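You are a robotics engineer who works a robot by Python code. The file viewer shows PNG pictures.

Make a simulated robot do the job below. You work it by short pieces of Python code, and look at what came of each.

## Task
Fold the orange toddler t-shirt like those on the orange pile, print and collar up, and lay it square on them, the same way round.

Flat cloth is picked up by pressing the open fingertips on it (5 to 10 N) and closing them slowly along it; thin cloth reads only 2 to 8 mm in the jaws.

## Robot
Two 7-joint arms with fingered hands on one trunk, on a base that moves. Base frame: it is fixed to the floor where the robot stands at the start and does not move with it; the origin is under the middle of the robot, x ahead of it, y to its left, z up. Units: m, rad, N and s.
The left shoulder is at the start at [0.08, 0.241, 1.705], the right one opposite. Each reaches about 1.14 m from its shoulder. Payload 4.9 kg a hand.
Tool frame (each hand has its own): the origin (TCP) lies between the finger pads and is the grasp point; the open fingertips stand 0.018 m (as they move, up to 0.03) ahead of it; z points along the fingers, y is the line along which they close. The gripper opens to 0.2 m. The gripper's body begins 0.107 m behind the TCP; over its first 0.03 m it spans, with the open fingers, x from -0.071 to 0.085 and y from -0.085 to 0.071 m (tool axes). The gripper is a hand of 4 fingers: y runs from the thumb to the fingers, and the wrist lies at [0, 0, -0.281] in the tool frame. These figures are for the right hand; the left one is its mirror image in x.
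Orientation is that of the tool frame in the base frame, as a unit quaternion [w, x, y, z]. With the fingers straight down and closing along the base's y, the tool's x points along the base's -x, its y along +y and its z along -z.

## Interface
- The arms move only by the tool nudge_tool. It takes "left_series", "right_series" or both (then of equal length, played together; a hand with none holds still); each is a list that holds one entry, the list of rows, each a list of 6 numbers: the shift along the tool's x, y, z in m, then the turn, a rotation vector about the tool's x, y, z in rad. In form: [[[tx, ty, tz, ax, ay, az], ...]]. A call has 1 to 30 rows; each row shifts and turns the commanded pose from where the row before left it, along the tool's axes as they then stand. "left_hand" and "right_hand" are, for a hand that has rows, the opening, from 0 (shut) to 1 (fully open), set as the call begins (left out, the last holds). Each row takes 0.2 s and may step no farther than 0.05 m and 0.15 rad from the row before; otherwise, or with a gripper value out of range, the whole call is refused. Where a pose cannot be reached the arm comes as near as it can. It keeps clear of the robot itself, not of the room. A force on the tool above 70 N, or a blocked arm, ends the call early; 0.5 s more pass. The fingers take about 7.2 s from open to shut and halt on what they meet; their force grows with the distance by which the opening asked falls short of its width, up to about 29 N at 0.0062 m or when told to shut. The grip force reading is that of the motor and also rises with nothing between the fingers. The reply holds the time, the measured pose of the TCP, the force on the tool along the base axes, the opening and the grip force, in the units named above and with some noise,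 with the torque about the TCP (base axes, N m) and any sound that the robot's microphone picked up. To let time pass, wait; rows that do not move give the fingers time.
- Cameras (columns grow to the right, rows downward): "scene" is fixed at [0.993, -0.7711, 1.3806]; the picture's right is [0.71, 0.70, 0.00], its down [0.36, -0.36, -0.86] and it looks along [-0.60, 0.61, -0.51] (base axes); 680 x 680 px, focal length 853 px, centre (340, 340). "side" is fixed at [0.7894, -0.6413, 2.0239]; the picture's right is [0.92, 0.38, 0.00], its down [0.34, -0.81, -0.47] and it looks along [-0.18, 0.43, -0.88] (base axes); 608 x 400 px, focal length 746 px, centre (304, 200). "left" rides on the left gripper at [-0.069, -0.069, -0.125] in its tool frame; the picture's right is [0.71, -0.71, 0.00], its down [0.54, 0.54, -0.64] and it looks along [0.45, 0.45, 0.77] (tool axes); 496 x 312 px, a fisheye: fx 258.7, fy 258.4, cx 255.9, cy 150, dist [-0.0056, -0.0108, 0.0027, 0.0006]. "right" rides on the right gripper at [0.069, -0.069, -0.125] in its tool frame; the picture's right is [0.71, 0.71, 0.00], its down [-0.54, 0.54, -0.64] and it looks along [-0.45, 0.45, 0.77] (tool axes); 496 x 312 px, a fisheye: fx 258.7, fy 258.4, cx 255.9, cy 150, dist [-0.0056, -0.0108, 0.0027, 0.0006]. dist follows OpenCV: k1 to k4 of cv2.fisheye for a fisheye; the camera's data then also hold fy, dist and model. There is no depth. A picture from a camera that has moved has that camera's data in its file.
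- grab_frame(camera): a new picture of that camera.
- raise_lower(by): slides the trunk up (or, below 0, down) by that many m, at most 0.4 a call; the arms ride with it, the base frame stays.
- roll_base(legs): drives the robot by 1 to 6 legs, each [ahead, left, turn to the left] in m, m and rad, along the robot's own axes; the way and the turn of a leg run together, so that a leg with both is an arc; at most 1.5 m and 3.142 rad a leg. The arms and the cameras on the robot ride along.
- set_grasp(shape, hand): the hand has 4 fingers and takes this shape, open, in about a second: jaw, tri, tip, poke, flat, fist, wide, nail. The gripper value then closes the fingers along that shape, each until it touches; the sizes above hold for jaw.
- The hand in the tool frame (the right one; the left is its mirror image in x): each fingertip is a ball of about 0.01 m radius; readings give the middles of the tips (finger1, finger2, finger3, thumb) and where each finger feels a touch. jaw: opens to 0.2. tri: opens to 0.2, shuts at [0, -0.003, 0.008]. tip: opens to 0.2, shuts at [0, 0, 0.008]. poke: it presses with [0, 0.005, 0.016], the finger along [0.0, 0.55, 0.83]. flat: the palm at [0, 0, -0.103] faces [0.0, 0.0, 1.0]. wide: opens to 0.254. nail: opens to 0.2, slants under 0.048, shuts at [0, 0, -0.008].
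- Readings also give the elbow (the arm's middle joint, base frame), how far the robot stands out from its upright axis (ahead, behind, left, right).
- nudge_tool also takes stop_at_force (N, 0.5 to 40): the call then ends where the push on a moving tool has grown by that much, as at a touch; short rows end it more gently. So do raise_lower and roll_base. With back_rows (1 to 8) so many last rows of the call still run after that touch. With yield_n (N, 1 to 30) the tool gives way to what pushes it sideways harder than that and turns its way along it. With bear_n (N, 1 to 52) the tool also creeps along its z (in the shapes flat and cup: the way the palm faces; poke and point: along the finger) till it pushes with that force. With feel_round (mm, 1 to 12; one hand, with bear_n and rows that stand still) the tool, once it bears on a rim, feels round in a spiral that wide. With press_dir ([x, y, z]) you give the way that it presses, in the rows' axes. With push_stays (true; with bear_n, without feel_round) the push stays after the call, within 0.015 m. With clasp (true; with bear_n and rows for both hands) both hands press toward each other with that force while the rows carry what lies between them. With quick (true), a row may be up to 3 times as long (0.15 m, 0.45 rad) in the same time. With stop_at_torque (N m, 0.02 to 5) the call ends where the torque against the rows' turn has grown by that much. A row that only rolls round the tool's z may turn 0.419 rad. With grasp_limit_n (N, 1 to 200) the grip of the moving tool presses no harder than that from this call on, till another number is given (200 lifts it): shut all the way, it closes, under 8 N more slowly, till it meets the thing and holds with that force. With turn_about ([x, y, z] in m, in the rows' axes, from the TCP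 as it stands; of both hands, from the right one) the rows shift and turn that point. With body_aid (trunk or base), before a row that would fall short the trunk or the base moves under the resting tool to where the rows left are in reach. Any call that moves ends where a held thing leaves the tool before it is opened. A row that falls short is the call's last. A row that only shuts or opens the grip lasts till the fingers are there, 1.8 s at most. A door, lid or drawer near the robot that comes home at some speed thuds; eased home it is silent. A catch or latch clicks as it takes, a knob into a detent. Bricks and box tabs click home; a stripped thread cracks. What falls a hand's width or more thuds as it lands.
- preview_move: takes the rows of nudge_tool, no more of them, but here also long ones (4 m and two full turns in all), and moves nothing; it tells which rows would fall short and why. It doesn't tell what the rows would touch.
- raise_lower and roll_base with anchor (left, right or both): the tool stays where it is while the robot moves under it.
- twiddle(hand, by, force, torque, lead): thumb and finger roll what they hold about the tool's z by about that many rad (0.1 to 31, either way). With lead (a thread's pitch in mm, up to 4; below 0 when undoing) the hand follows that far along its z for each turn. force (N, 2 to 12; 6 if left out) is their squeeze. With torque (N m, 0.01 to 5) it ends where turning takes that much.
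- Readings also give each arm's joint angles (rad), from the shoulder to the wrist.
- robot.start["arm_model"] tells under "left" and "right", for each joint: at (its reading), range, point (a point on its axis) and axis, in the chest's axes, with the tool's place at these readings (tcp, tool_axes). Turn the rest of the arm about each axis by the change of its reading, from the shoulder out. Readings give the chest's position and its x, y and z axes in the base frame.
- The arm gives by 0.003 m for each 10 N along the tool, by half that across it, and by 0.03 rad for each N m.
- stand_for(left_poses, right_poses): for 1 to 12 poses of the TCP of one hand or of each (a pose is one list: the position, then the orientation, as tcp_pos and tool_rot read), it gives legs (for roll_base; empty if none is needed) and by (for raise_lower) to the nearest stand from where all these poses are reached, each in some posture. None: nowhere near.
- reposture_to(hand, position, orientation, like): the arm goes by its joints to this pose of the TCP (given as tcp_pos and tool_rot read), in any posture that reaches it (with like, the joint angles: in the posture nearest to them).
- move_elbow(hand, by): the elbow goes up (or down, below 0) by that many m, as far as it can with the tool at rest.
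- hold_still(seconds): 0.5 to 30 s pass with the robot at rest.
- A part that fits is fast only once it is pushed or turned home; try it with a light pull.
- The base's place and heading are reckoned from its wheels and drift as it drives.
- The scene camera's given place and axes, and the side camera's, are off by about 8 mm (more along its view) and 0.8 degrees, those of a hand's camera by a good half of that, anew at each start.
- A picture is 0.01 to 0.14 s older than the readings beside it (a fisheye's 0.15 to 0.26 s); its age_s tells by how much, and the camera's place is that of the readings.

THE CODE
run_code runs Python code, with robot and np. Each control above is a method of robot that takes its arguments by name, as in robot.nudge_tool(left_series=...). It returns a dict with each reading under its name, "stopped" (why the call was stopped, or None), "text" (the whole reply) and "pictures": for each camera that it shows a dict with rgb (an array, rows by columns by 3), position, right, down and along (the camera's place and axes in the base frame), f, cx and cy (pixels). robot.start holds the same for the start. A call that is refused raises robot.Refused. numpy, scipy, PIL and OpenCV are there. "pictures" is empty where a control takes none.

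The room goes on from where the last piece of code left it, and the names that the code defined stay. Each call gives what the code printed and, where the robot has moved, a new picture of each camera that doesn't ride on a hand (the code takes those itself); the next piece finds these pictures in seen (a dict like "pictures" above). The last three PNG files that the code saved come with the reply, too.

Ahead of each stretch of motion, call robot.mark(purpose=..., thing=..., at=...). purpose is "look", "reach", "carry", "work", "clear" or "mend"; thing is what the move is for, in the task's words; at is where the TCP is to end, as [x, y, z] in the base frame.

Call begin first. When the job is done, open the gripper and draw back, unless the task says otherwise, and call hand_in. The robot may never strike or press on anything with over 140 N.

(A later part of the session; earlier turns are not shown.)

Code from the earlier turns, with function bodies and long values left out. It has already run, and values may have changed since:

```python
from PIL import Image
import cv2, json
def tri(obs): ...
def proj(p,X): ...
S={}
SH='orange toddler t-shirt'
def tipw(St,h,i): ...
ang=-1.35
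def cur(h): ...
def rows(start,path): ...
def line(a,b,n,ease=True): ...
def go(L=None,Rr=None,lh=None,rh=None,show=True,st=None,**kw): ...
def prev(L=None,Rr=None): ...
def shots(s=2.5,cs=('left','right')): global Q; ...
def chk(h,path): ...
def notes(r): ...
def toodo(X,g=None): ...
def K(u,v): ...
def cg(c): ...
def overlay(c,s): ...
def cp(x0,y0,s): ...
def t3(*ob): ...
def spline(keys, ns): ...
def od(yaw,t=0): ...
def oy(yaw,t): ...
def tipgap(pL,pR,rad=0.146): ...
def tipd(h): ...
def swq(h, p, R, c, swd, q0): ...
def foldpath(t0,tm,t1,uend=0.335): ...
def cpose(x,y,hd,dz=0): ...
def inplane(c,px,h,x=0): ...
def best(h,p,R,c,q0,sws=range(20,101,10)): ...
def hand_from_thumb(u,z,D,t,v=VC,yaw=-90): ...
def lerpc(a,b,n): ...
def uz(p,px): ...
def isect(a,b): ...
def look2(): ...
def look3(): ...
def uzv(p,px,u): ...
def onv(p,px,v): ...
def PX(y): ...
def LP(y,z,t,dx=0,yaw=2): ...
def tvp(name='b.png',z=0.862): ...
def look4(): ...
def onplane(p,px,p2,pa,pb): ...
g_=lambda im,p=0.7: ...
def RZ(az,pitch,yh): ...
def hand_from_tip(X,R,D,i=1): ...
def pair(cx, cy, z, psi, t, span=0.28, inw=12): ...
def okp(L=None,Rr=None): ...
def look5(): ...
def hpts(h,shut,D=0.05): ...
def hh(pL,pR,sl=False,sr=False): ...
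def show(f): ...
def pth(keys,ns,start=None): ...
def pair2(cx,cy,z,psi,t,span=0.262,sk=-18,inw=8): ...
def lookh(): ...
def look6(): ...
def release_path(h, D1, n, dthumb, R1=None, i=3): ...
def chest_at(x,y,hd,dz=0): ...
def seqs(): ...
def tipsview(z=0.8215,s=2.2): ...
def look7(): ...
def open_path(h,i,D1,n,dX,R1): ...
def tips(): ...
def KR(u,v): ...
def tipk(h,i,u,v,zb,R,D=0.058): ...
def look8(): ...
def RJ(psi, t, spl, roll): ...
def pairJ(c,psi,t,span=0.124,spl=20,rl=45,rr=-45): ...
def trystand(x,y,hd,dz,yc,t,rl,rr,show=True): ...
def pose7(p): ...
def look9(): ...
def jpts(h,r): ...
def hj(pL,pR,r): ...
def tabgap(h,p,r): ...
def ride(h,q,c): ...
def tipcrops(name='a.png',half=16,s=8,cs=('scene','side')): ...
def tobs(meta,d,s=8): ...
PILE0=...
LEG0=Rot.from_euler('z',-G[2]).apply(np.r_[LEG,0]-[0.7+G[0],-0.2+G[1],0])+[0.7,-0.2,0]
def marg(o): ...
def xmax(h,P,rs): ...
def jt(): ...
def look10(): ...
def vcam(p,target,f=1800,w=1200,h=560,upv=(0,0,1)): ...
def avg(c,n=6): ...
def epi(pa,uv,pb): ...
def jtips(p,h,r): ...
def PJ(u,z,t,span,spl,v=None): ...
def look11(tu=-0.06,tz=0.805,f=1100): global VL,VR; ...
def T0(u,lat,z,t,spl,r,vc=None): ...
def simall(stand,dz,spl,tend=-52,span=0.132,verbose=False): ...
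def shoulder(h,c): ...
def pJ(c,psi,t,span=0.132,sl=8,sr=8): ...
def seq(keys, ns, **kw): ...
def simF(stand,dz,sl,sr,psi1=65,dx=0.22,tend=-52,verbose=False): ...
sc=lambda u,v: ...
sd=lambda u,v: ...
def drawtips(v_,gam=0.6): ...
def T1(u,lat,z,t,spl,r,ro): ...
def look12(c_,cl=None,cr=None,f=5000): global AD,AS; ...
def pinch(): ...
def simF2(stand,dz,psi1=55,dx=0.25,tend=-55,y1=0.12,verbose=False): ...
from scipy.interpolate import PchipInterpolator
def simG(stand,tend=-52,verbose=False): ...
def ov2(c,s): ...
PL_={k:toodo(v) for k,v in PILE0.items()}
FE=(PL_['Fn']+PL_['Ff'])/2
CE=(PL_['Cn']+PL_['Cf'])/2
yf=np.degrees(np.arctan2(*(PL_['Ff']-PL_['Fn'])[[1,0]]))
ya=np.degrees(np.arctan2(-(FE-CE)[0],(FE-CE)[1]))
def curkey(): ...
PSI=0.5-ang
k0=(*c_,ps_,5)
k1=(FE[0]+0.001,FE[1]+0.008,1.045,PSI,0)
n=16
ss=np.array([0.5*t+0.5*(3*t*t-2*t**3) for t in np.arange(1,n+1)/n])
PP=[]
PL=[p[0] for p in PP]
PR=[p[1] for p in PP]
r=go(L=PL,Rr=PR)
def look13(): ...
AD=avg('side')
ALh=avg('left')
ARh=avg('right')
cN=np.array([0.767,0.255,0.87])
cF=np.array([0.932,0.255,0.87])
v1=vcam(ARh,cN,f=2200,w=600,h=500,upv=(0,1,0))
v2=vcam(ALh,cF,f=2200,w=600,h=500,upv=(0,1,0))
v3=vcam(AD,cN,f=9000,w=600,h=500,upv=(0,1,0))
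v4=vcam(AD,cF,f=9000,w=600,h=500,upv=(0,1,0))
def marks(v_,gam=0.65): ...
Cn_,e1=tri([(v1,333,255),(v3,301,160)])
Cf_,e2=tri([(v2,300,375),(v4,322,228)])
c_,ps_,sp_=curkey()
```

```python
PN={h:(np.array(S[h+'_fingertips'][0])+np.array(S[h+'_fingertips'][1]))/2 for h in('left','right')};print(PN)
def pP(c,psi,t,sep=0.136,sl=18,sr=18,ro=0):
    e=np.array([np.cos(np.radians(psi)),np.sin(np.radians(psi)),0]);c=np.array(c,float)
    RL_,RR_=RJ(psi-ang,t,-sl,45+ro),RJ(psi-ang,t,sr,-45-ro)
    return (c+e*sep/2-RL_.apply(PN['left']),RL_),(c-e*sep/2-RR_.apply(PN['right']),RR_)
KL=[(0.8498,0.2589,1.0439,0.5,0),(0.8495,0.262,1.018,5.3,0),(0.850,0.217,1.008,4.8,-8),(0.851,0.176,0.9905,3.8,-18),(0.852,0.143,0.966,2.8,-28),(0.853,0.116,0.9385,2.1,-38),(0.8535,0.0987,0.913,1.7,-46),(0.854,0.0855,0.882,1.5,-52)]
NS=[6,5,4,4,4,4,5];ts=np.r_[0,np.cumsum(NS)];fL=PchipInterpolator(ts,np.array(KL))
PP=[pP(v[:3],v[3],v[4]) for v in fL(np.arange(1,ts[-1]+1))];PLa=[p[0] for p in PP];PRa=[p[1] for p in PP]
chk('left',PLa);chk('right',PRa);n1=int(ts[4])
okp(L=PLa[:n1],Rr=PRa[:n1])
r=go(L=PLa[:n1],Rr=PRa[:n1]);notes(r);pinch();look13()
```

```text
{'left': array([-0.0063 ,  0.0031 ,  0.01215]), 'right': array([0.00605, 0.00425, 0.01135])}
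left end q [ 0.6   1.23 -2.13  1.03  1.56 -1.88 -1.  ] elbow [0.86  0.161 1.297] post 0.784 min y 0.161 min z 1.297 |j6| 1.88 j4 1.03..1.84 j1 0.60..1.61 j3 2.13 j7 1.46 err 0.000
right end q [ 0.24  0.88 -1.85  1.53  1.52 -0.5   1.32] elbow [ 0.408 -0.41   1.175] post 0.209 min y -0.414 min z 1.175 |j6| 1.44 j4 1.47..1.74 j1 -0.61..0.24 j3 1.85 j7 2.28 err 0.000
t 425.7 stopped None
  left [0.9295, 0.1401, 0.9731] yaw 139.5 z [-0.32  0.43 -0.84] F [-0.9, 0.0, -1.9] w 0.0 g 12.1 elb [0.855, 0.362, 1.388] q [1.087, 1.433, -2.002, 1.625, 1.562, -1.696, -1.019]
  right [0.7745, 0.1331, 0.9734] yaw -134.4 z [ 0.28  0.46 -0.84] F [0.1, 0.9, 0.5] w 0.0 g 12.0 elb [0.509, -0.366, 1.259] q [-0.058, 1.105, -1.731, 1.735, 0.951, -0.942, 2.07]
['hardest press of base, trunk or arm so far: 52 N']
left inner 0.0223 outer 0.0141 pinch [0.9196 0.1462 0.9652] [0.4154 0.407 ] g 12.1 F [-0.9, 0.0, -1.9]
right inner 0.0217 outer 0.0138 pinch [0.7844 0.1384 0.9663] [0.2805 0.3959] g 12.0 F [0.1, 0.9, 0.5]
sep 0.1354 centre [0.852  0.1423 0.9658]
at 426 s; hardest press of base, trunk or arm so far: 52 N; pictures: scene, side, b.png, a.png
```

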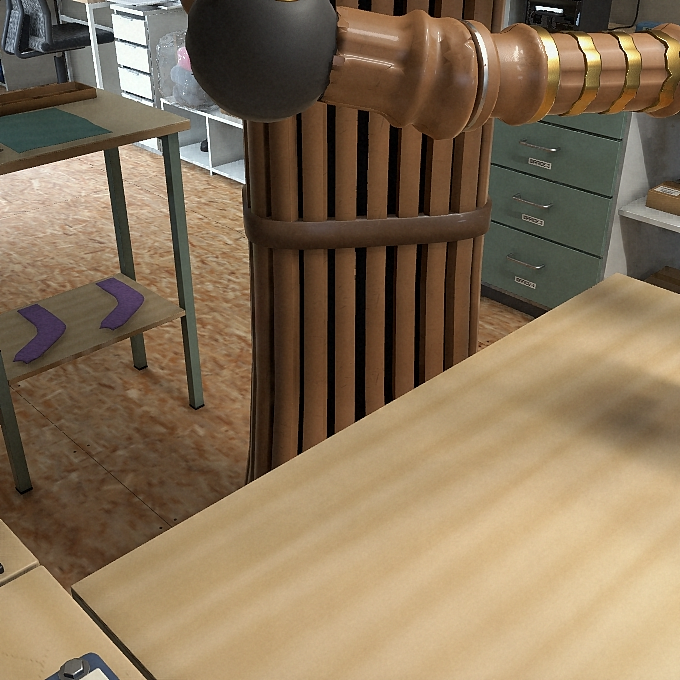

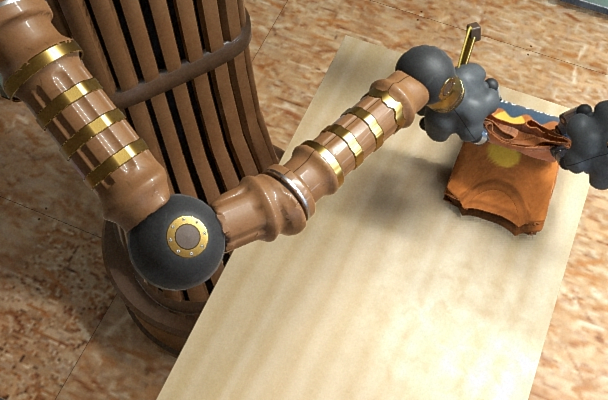

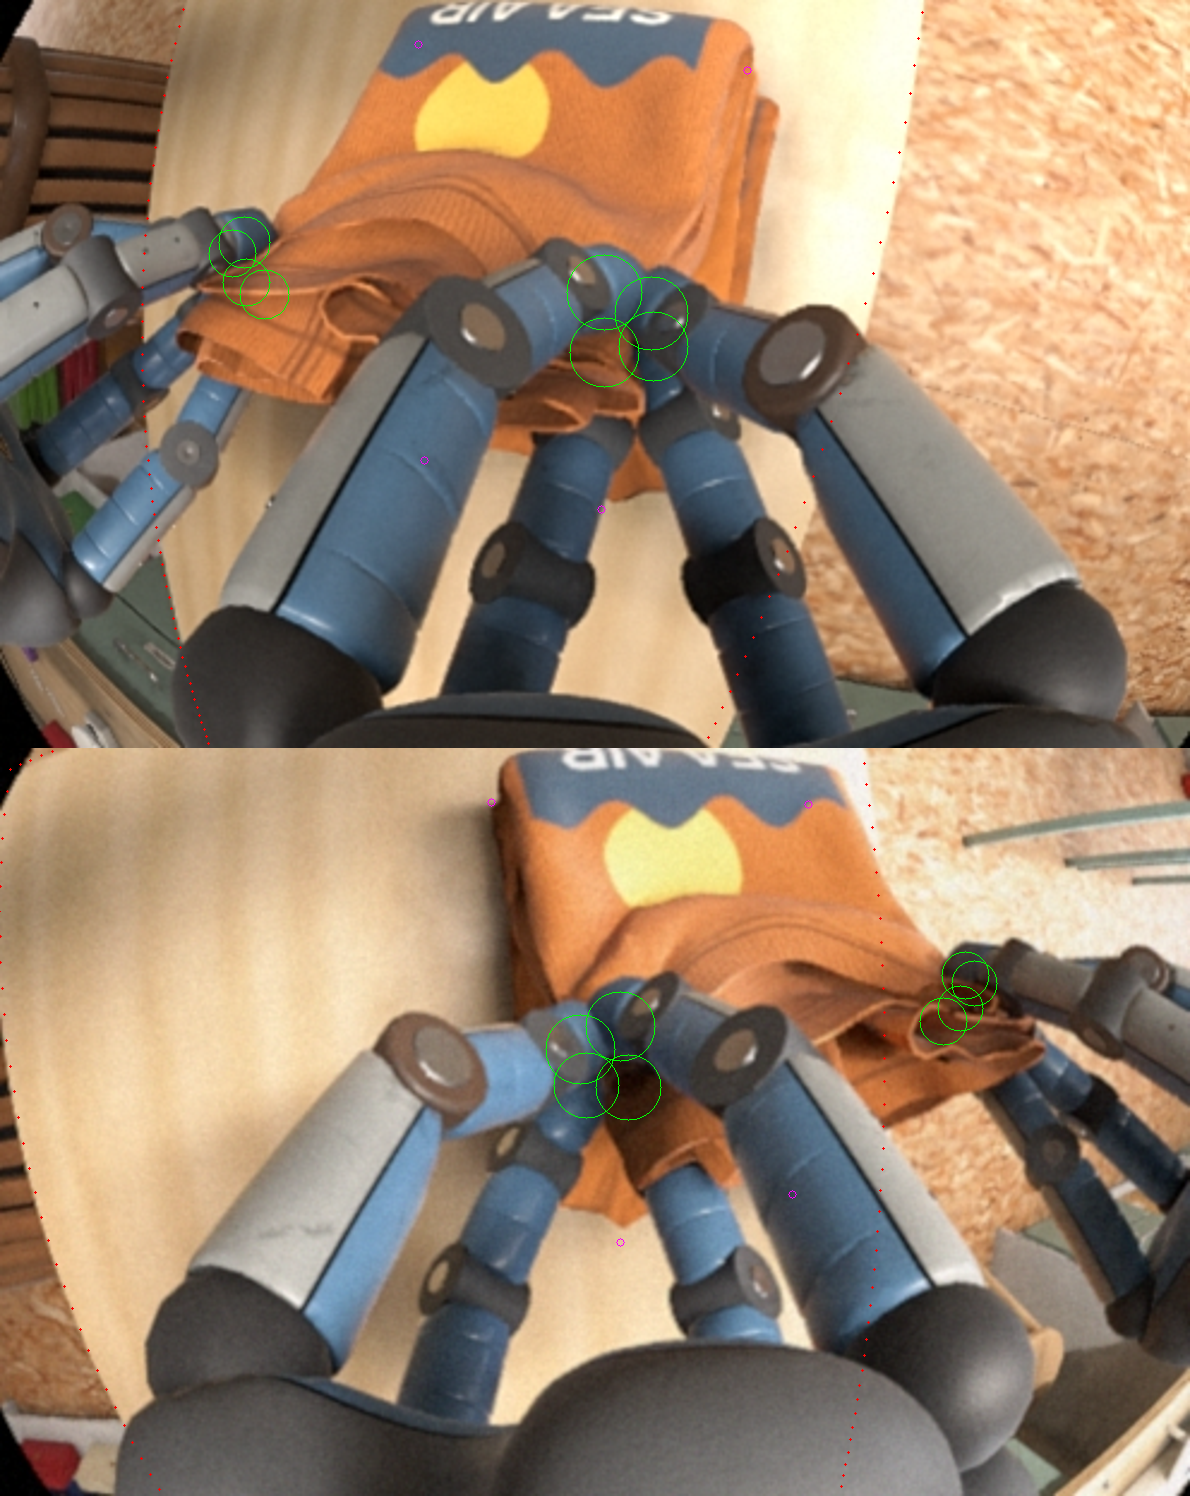

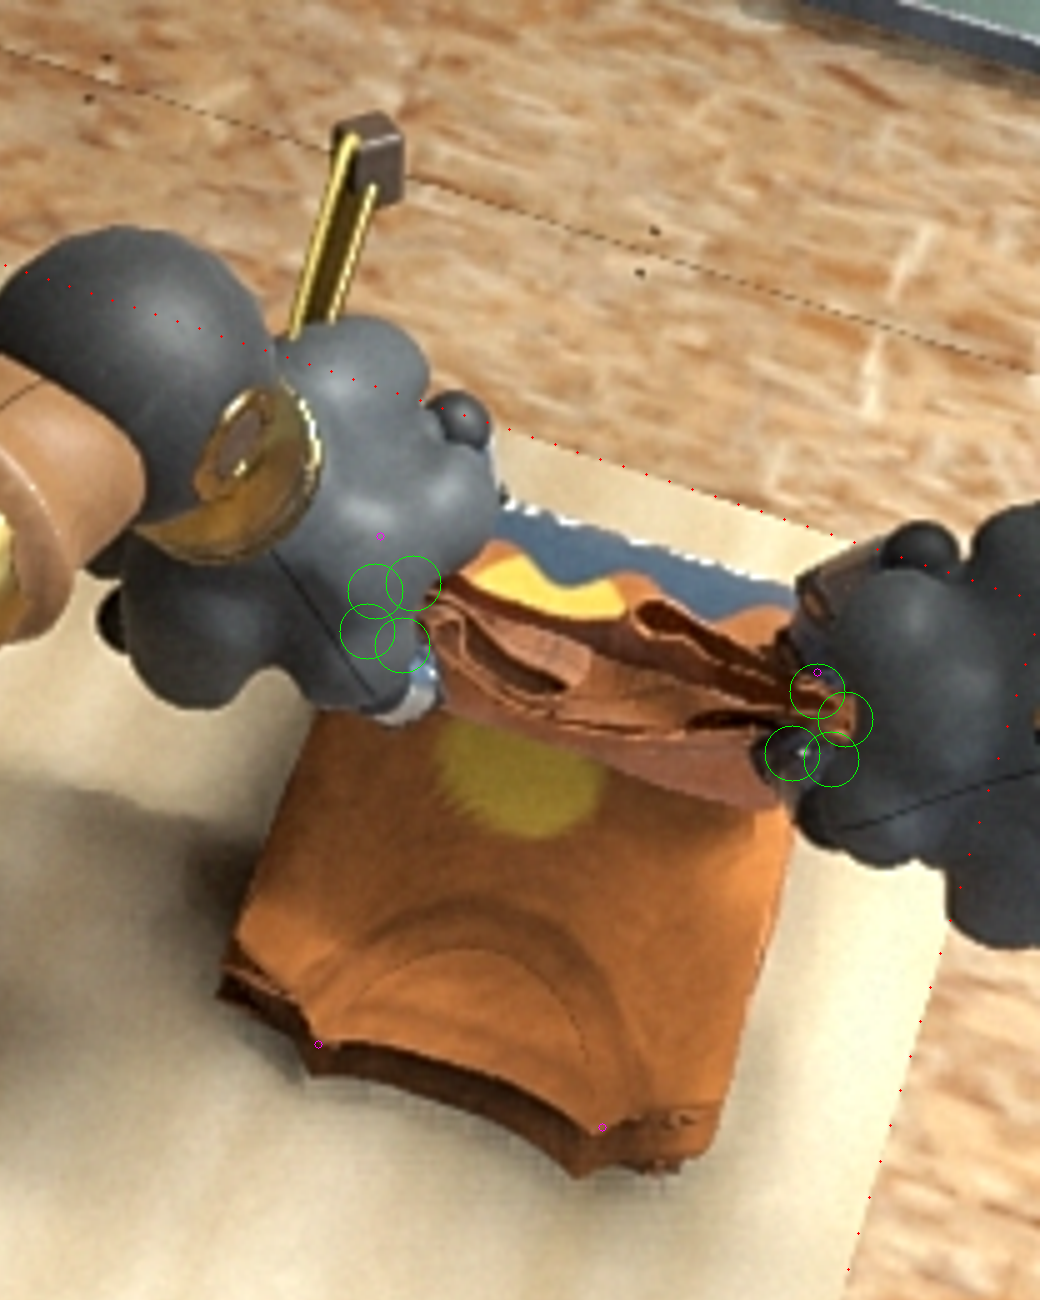

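```python
KL[-1]=(0.854,0.088,0.883,1.5,-52);fL=PchipInterpolator(ts,np.array(KL))
PP=[pP(v[:3],v[3],v[4]) for v in fL(np.arange(n1+1,ts[-1]+1))];PL=[p[0] for p in PP];PR=[p[1] for p in PP]
chk('left',PL);chk('right',PR);okp(L=PL,Rr=PR)
r=go(L=PL,Rr=PR);notes(r);pinch();look13()
```

```text
left end q [ 0.62  1.24 -2.13  1.05  1.55 -1.88 -1.  ] elbow [0.861 0.163 1.299] post 0.785 min y 0.163 min z 1.299 |j6| 1.88 j4 1.05..1.61 j1 0.62..1.07 j3 2.13 j7 1.02 err 0.000
right end q [ 0.22  0.88 -1.85  1.53  1.5  -0.5   1.34] elbow [ 0.411 -0.41   1.175] post 0.208 min y -0.415 min z 1.175 |j6| 0.93 j4 1.53..1.73 j1 -0.05..0.22 j3 1.85 j7 2.06 err 0.000
t 429.3 stopped None
  left [0.9322, 0.0812, 0.8872] yaw 133.7 z [-0.33  0.74 -0.58] F [-2.0, 0.0, 1.3] w 0.0 g 10.4 elb [0.858, 0.167, 1.301] q [0.632, 1.243, -2.126, 1.072, 1.546, -1.881, -0.988]
  right [0.7753, 0.0788, 0.8874] yaw -130.4 z [ 0.29  0.76 -0.58] F [-0.8, 0.4, 0.6] w 0.0 g 11.7 elb [0.407, -0.412, 1.173] q [0.218, 0.881, -1.838, 1.536, 1.473, -0.504, 1.365]
['hardest press of base, trunk or arm so far: 52 N']
left inner 0.0223 outer 0.0141 pinch [0.9223 0.0894 0.8832] [0.4195 0.3503] g 10.4 F [-2.0, 0.0, 1.3]
right inner 0.0217 outer 0.0138 pinch [0.7853 0.0863 0.883 ] [0.2826 0.3439] g 11.7 F [-0.8, 0.4, 0.6]
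sep 0.1370 centre [0.8538 0.0879 0.8831]
at 430 s; hardest press of base, trunk or arm so far: 52 N; pictures: scene, side, b.png, a.png
```

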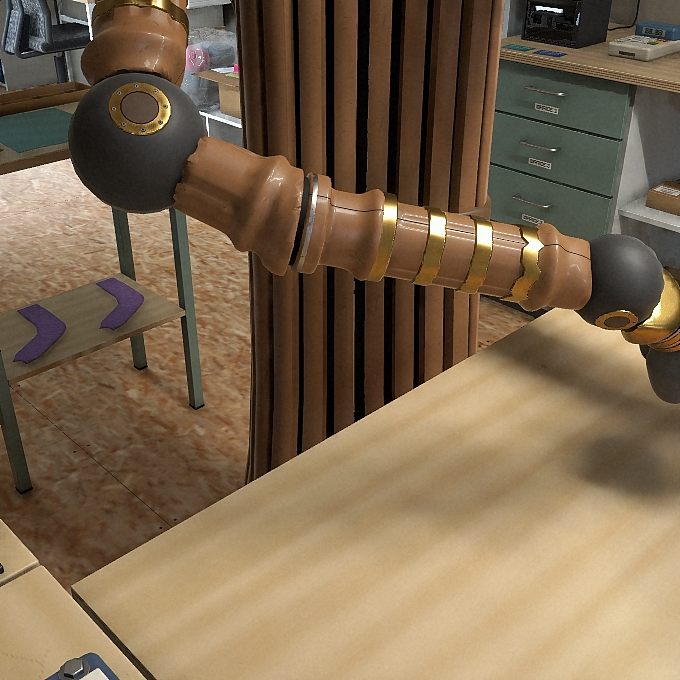

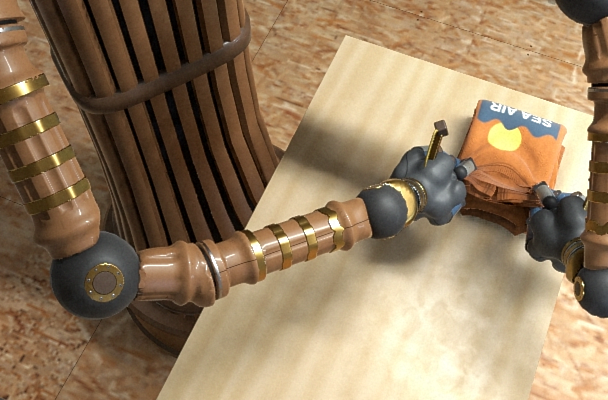

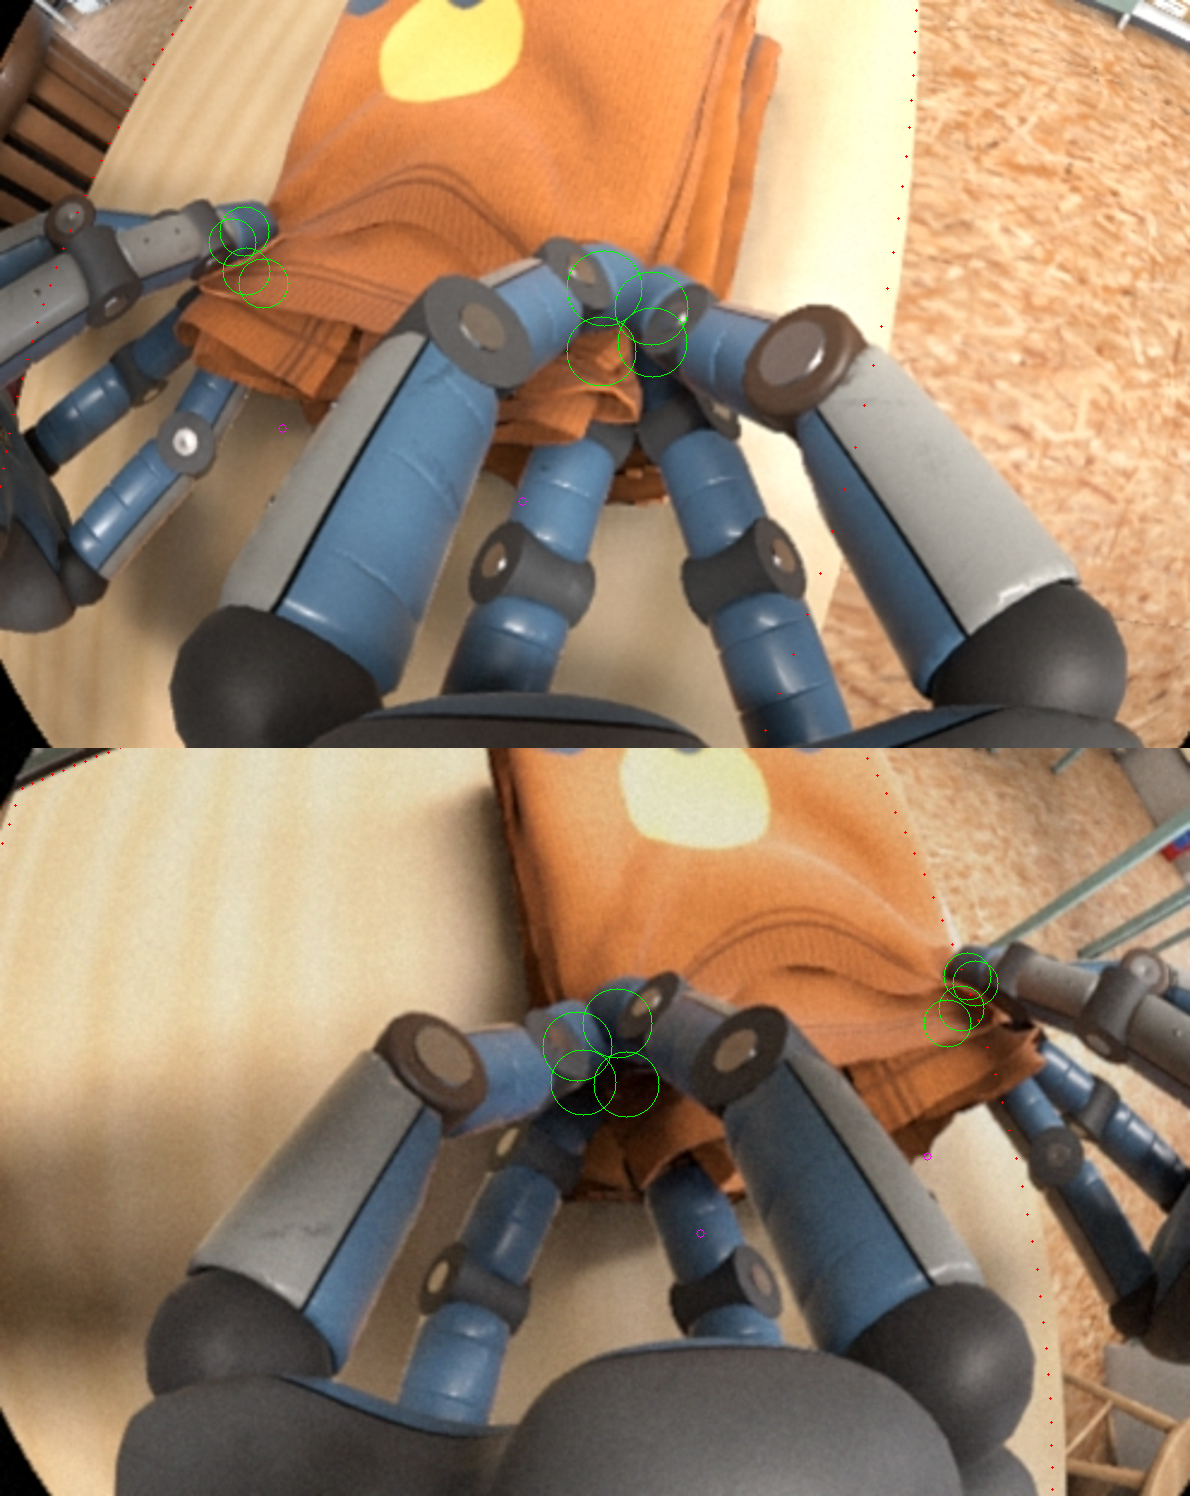

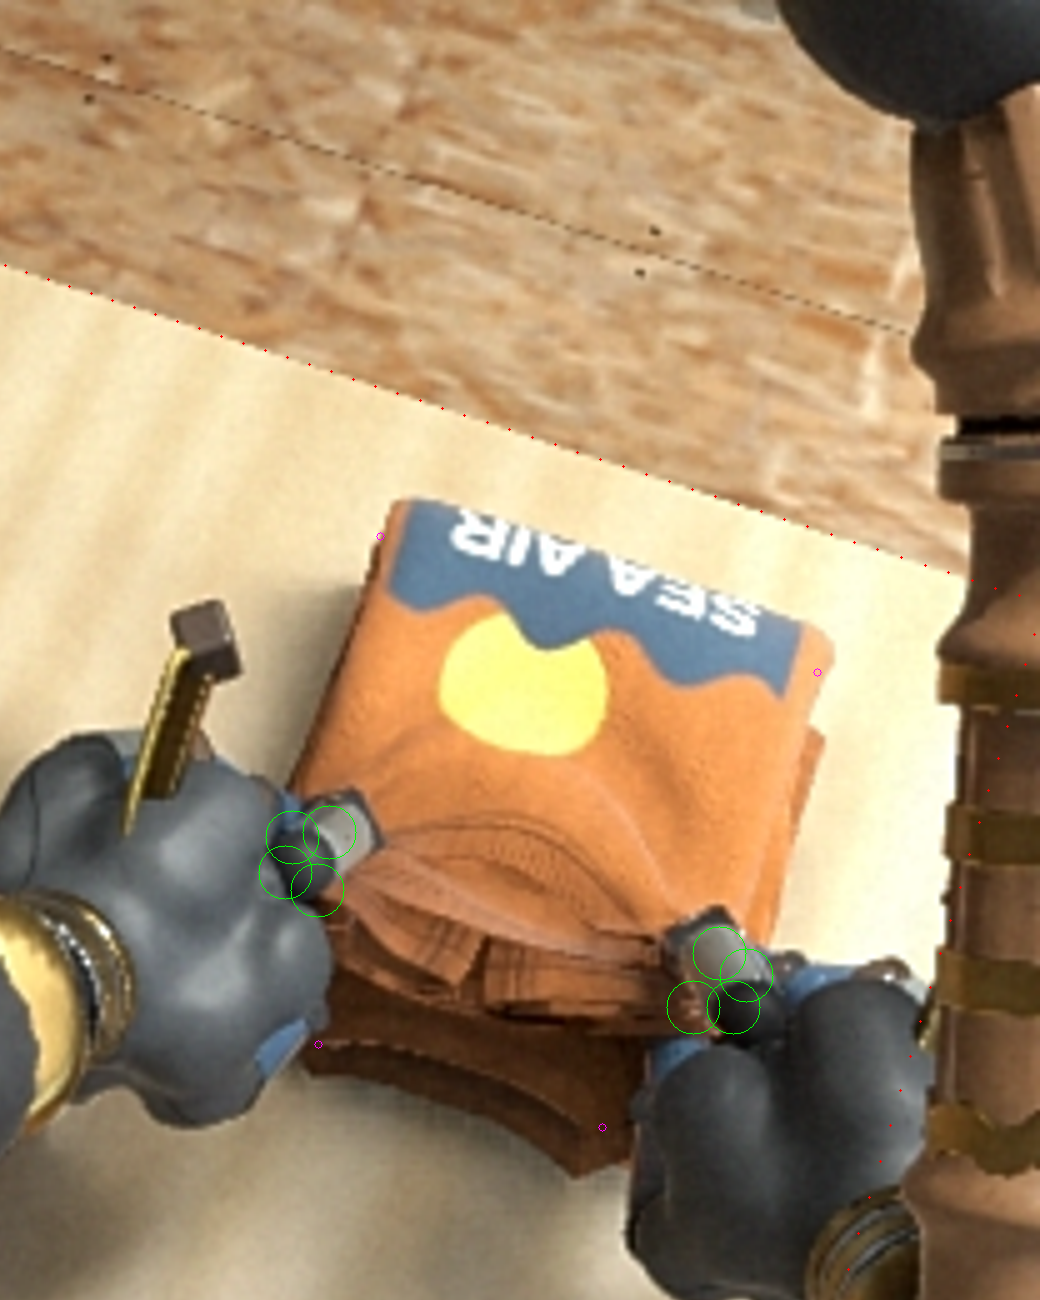

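```python
AD0=AD  # side view of the bare pile, taken before the lay-down
AD=avg('side');ALh=avg('left');ARh=avg('right')
def topv(p,z,x0=0.73,x1=0.97,y0=0.0,y1=0.29,res=0.0004,gam=0.75,step=0.02):
    xs=np.arange(x0,x1,res);ys=np.arange(y1,y0,-res);A,B=np.meshgrid(xs,ys)
    uv=proj(p,np.c_[A.ravel(),B.ravel(),np.full(A.size,z)]).astype(np.float32)
    im=np.array(g_(cv2.remap(np.ascontiguousarray(p['rgb']),uv[:,0].reshape(A.shape),uv[:,1].reshape(A.shape),cv2.INTER_CUBIC),gam));ov=im.copy()
    for y in np.arange(np.ceil(y0/step)*step,y1,step):
        r_=int(round((y1-y)/res));cv2.line(ov,(0,r_),(im.shape[1],r_),(0,0,255),1)
        for m in(im,ov):cv2.putText(m,'%.2f'%y,(2,r_-2),0,0.4,(0,160,0),1)
    for x in np.arange(np.ceil(x0/step)*step,x1,step):
        c=int(round((x-x0)/res));cv2.line(ov,(c,0),(c,im.shape[0]),(0,0,255),1)
        for m in(im,ov):cv2.putText(m,'%.2f'%x,(c+2,12),0,0.4,(0,160,0),1)
    return cv2.addWeighted(im,0.8,ov,0.2,0)
Image.fromarray(np.vstack([np.hstack([topv(AD0,0.857),topv(AD,0.878)]),np.hstack([topv(ARh,0.878),topv(ALh,0.878)])])).save('a.png')
```

```text
at 433 s; hardest press of base, trunk or arm so far: 52 N; pictures: a.png
```

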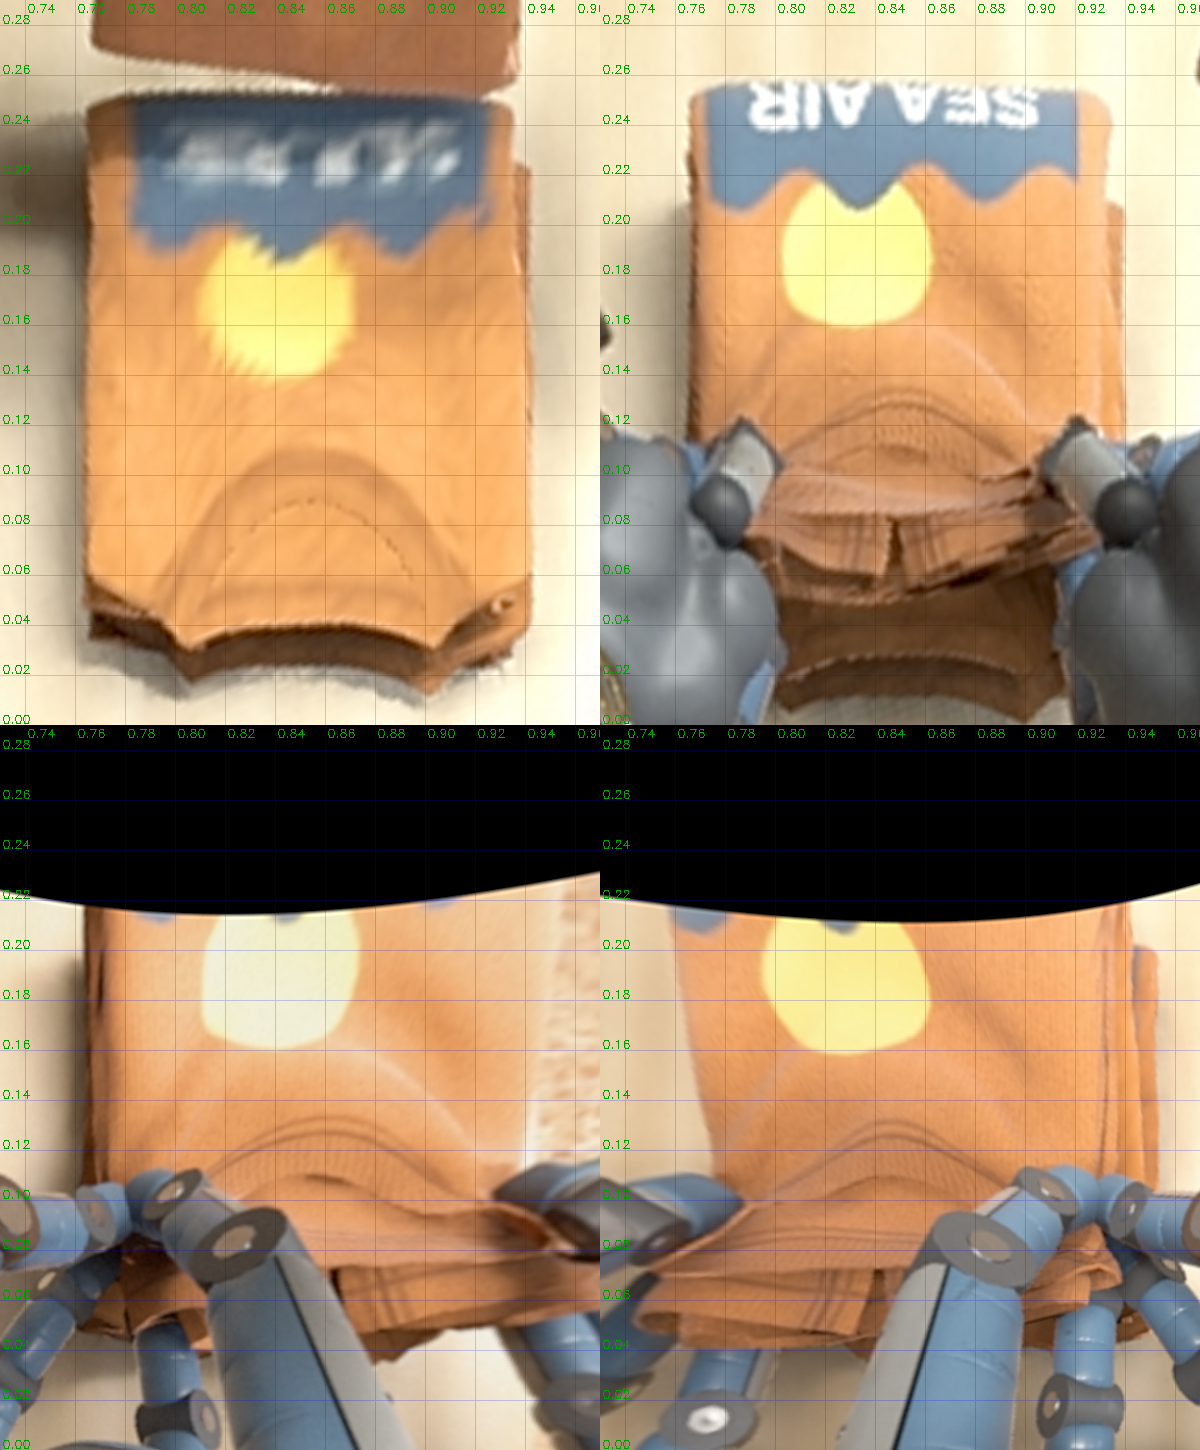

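```python
a=pP((0.8545,0.081,0.8815),1.5,-52,sep=0.138)
r=go(L=line(cur('left'),a[0],3),Rr=line(cur('right'),a[1],3));notes(r);pinch()
for h in('left','right'): print(h,[tipw(S,h,i).round(4).tolist() for i in range(4)])
def relpath(h,n_open=6,r1=0.031,out=(0.036,-0.05,0.004),n_out=8):
    s_=1 if h=='left' else -1
    p,R=cur(h);t1=np.array(S[h+'_fingertips'][1]);X=tipw(S,h,1);P=[]
    for k in range(1,n_open+1):
        f=k/n_open;t=t1*(1-f)+np.array([0,r1,0.008])*f;P.append((X+np.array([s_*0.004,0,0.0])*f-R.apply(t),R))
    e=(P[-1][0]+np.array([s_*out[0],out[1],out[2]]),R)
    return P+line(P[-1],e,n_out)
PL=relpath('left');PR=relpath('right');chk('left',PL);chk('right',PR);prev(L=PL,Rr=PR)
for h,P in(('left',PL),('right',PR)):
    for k in(5,-1):
        A=jpts(h,0.031);X=P[k][0]+P[k][1].apply(A[:,:3]);print(h,k,'lowest',(X[:,2]-A[:,3]).min().round(4),'tips',(P[k][0]+P[k][1].apply([[0.031,0,0.008],[0,0.031,0.008],[-0.031,0,0.008],[0,-0.031,0.008]])).round(3).tolist())
look13()
```

```text
t 436.6 stopped None
  left [0.9346, 0.0746, 0.8855] yaw 133.7 z [-0.33  0.74 -0.58] F [-2.9, 1.1, 1.6] w 0.0 g 10.4 elb [0.856, 0.158, 1.299] q [0.613, 1.236, -2.119, 1.04, 1.546, -1.883, -1.0]
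  right [0.7748, 0.0715, 0.8853] yaw -130.4 z [ 0.29  0.76 -0.58] F [0.0, 1.2, 0.3] w 0.0 g 12.5 elb [0.403, -0.415, 1.172] q [0.234, 0.878, -1.838, 1.536, 1.487, -0.511, 1.34]
['hardest press of base, trunk or arm so far: 52 N']
left inner 0.0223 outer 0.0141 pinch [0.9247 0.0828 0.8815] [0.422  0.3438] g 10.4 F [-2.9, 1.1, 1.6]
right inner 0.0217 outer 0.0138 pinch [0.7848 0.079  0.8809] [0.2823 0.3366] g 12.5 F [0.0, 1.2, 0.3]
sep 0.1399 centre [0.8547 0.0809 0.8812]
left [[0.9252, 0.0892, 0.8905], [0.9242, 0.0763, 0.8724], [0.9372, 0.0824, 0.8708], [0.937, 0.0884, 0.8836]]
right [[0.7834, 0.0859, 0.8891], [0.7863, 0.0721, 0.8726], [0.7737, 0.0749, 0.8724], [0.7719, 0.0827, 0.8837]]
left end q [ 0.41  1.2  -2.09  0.64  1.55 -1.9  -1.23] elbow [0.836 0.079 1.284] post 0.784 min y 0.079 min z 1.284 |j6| 1.90 j4 0.64..1.01 j1 0.41..0.61 j3 2.13 j7 1.23 err 0.000
right end q [ 0.42  0.9  -1.96  1.69  1.45 -0.51  1.36] elbow [ 0.359 -0.458  1.177] post 0.174 min y -0.458 min z 1.171 |j6| 0.52 j4 1.53..1.69 j1 0.24..0.42 j3 1.96 j7 1.41 err 0.000
every row is in reach
left fingertips at the last pose, as now bent (base frame): [[0.977, 0.054, 0.9], [0.976, 0.042, 0.881], [0.989, 0.047, 0.88], [0.989, 0.053, 0.892]]
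right fingertips at the last pose, as now bent (base frame): [[0.731, 0.048, 0.9], [0.734, 0.034, 0.883], [0.72, 0.038, 0.882], [0.719, 0.046, 0.894]]
left 5 lowest 0.854 tips [[0.97, 0.088, 0.864], [0.928, 0.076, 0.872], [0.927, 0.103, 0.907], [0.969, 0.115, 0.899]]
left -1 lowest 0.858 tips [[1.006, 0.038, 0.868], [0.964, 0.026, 0.876], [0.963, 0.053, 0.911], [1.005, 0.065, 0.903]]
right 5 lowest 0.8543 tips [[0.781, 0.099, 0.907], [0.782, 0.072, 0.873], [0.74, 0.082, 0.864], [0.74, 0.109, 0.899]]
right -1 lowest 0.8583 tips [[0.745, 0.049, 0.911], [0.746, 0.022, 0.877], [0.704, 0.032, 0.868], [0.704, 0.059, 0.903]]
at 437 s; hardest press of base, trunk or arm so far: 52 N; pictures: scene, side, b.png, a.png
```

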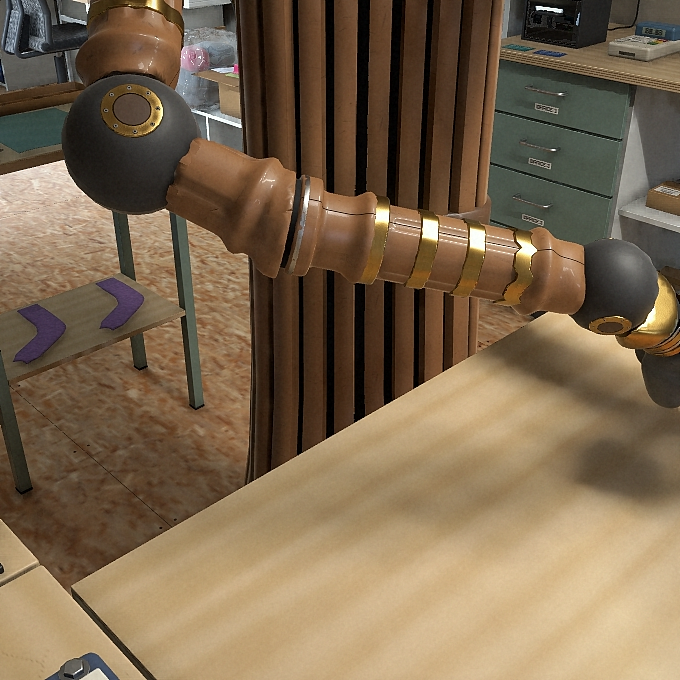

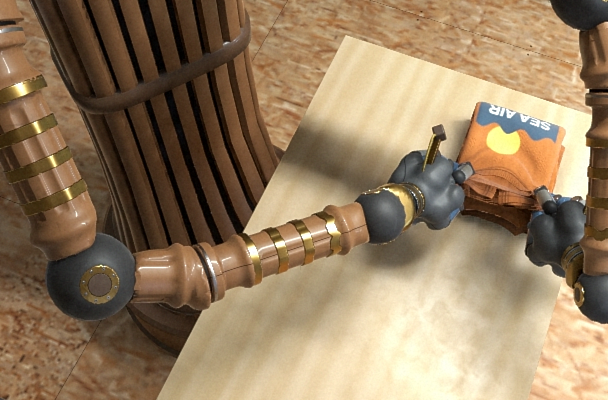

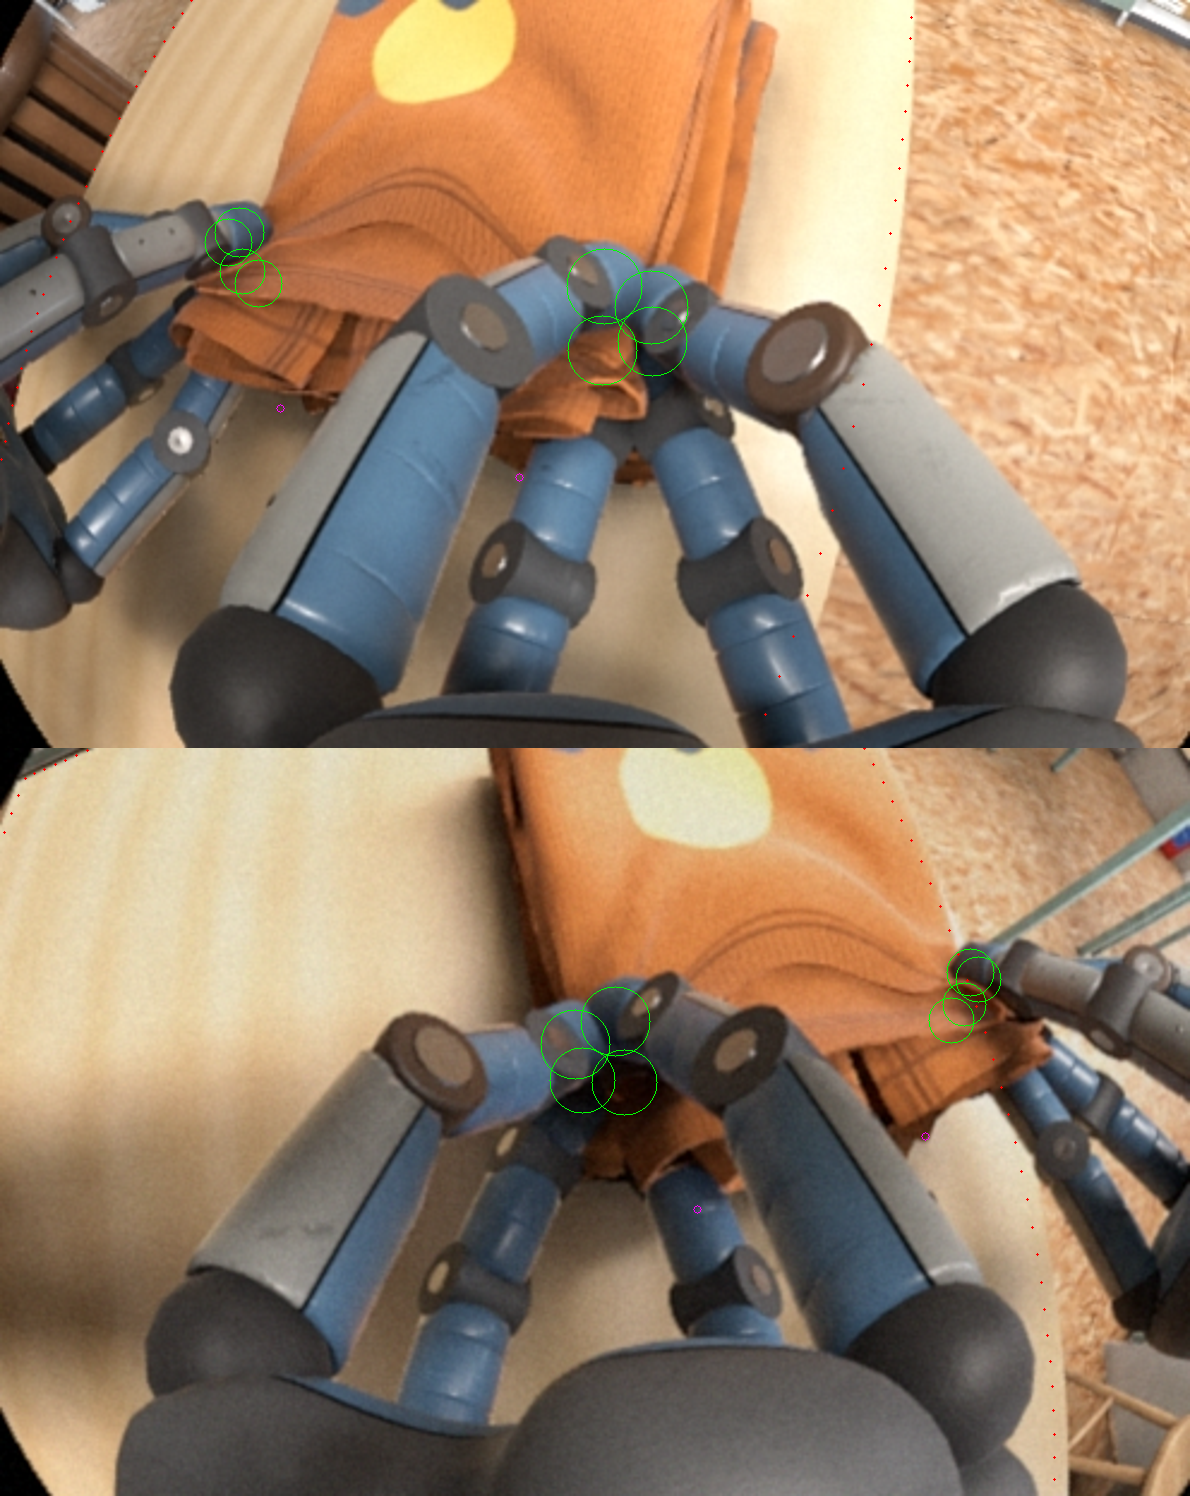

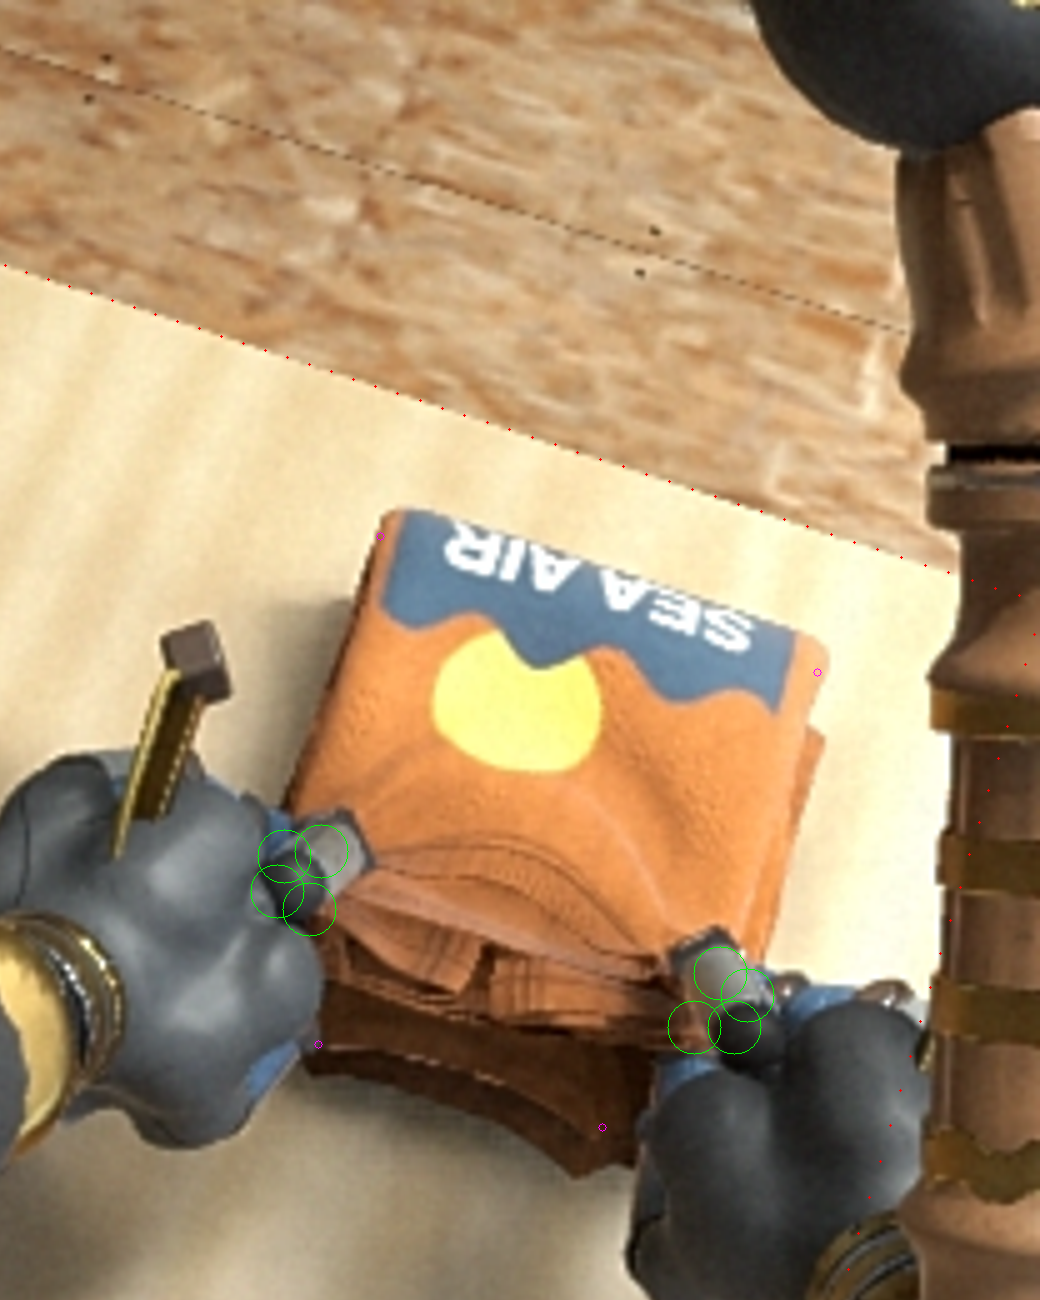

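```python
robot.mark(purpose='clear',thing=SH,at=[0.854,0.02,0.89])
r=go(L=PL[:6],Rr=PR[:6],lh=0.21,rh=0.21);notes(r)
for h in('left','right'): print(h,[tipw(S,h,i).round(4).tolist() for i in range(4)])
look13()
```

```text
t 438.7 stopped None
  left [0.9507, 0.0895, 0.8903] yaw 133.7 z [-0.33  0.74 -0.58] F [-1.8, -0.7, 0.2] w 0.0416 g 0.1 elb [0.859, 0.166, 1.303] q [0.63, 1.248, -2.126, 1.025, 1.536, -1.881, -1.038]
  right [0.7587, 0.0847, 0.8909] yaw -130.5 z [ 0.29  0.76 -0.59] F [0.1, -1.2, -1.8] w 0.0422 g 0.1 elb [0.403, -0.419, 1.175] q [0.239, 0.892, -1.876, 1.592, 1.405, -0.483, 1.449]
['left_touch: [-, [0.0055, 0.0381, 0.0151], -, -]', 'hardest press of base, trunk or arm so far: 52 N']
left [[0.9271, 0.1028, 0.9069], [0.9278, 0.0764, 0.8725], [0.9691, 0.088, 0.8636], [0.9682, 0.1147, 0.8991]]
right [[0.7812, 0.0993, 0.9076], [0.7822, 0.0724, 0.8733], [0.7404, 0.0815, 0.8645], [0.7399, 0.1098, 0.8995]]
at 439 s; hardest press of base, trunk or arm so far: 52 N; pictures: scene, side, b.png, a.png
```

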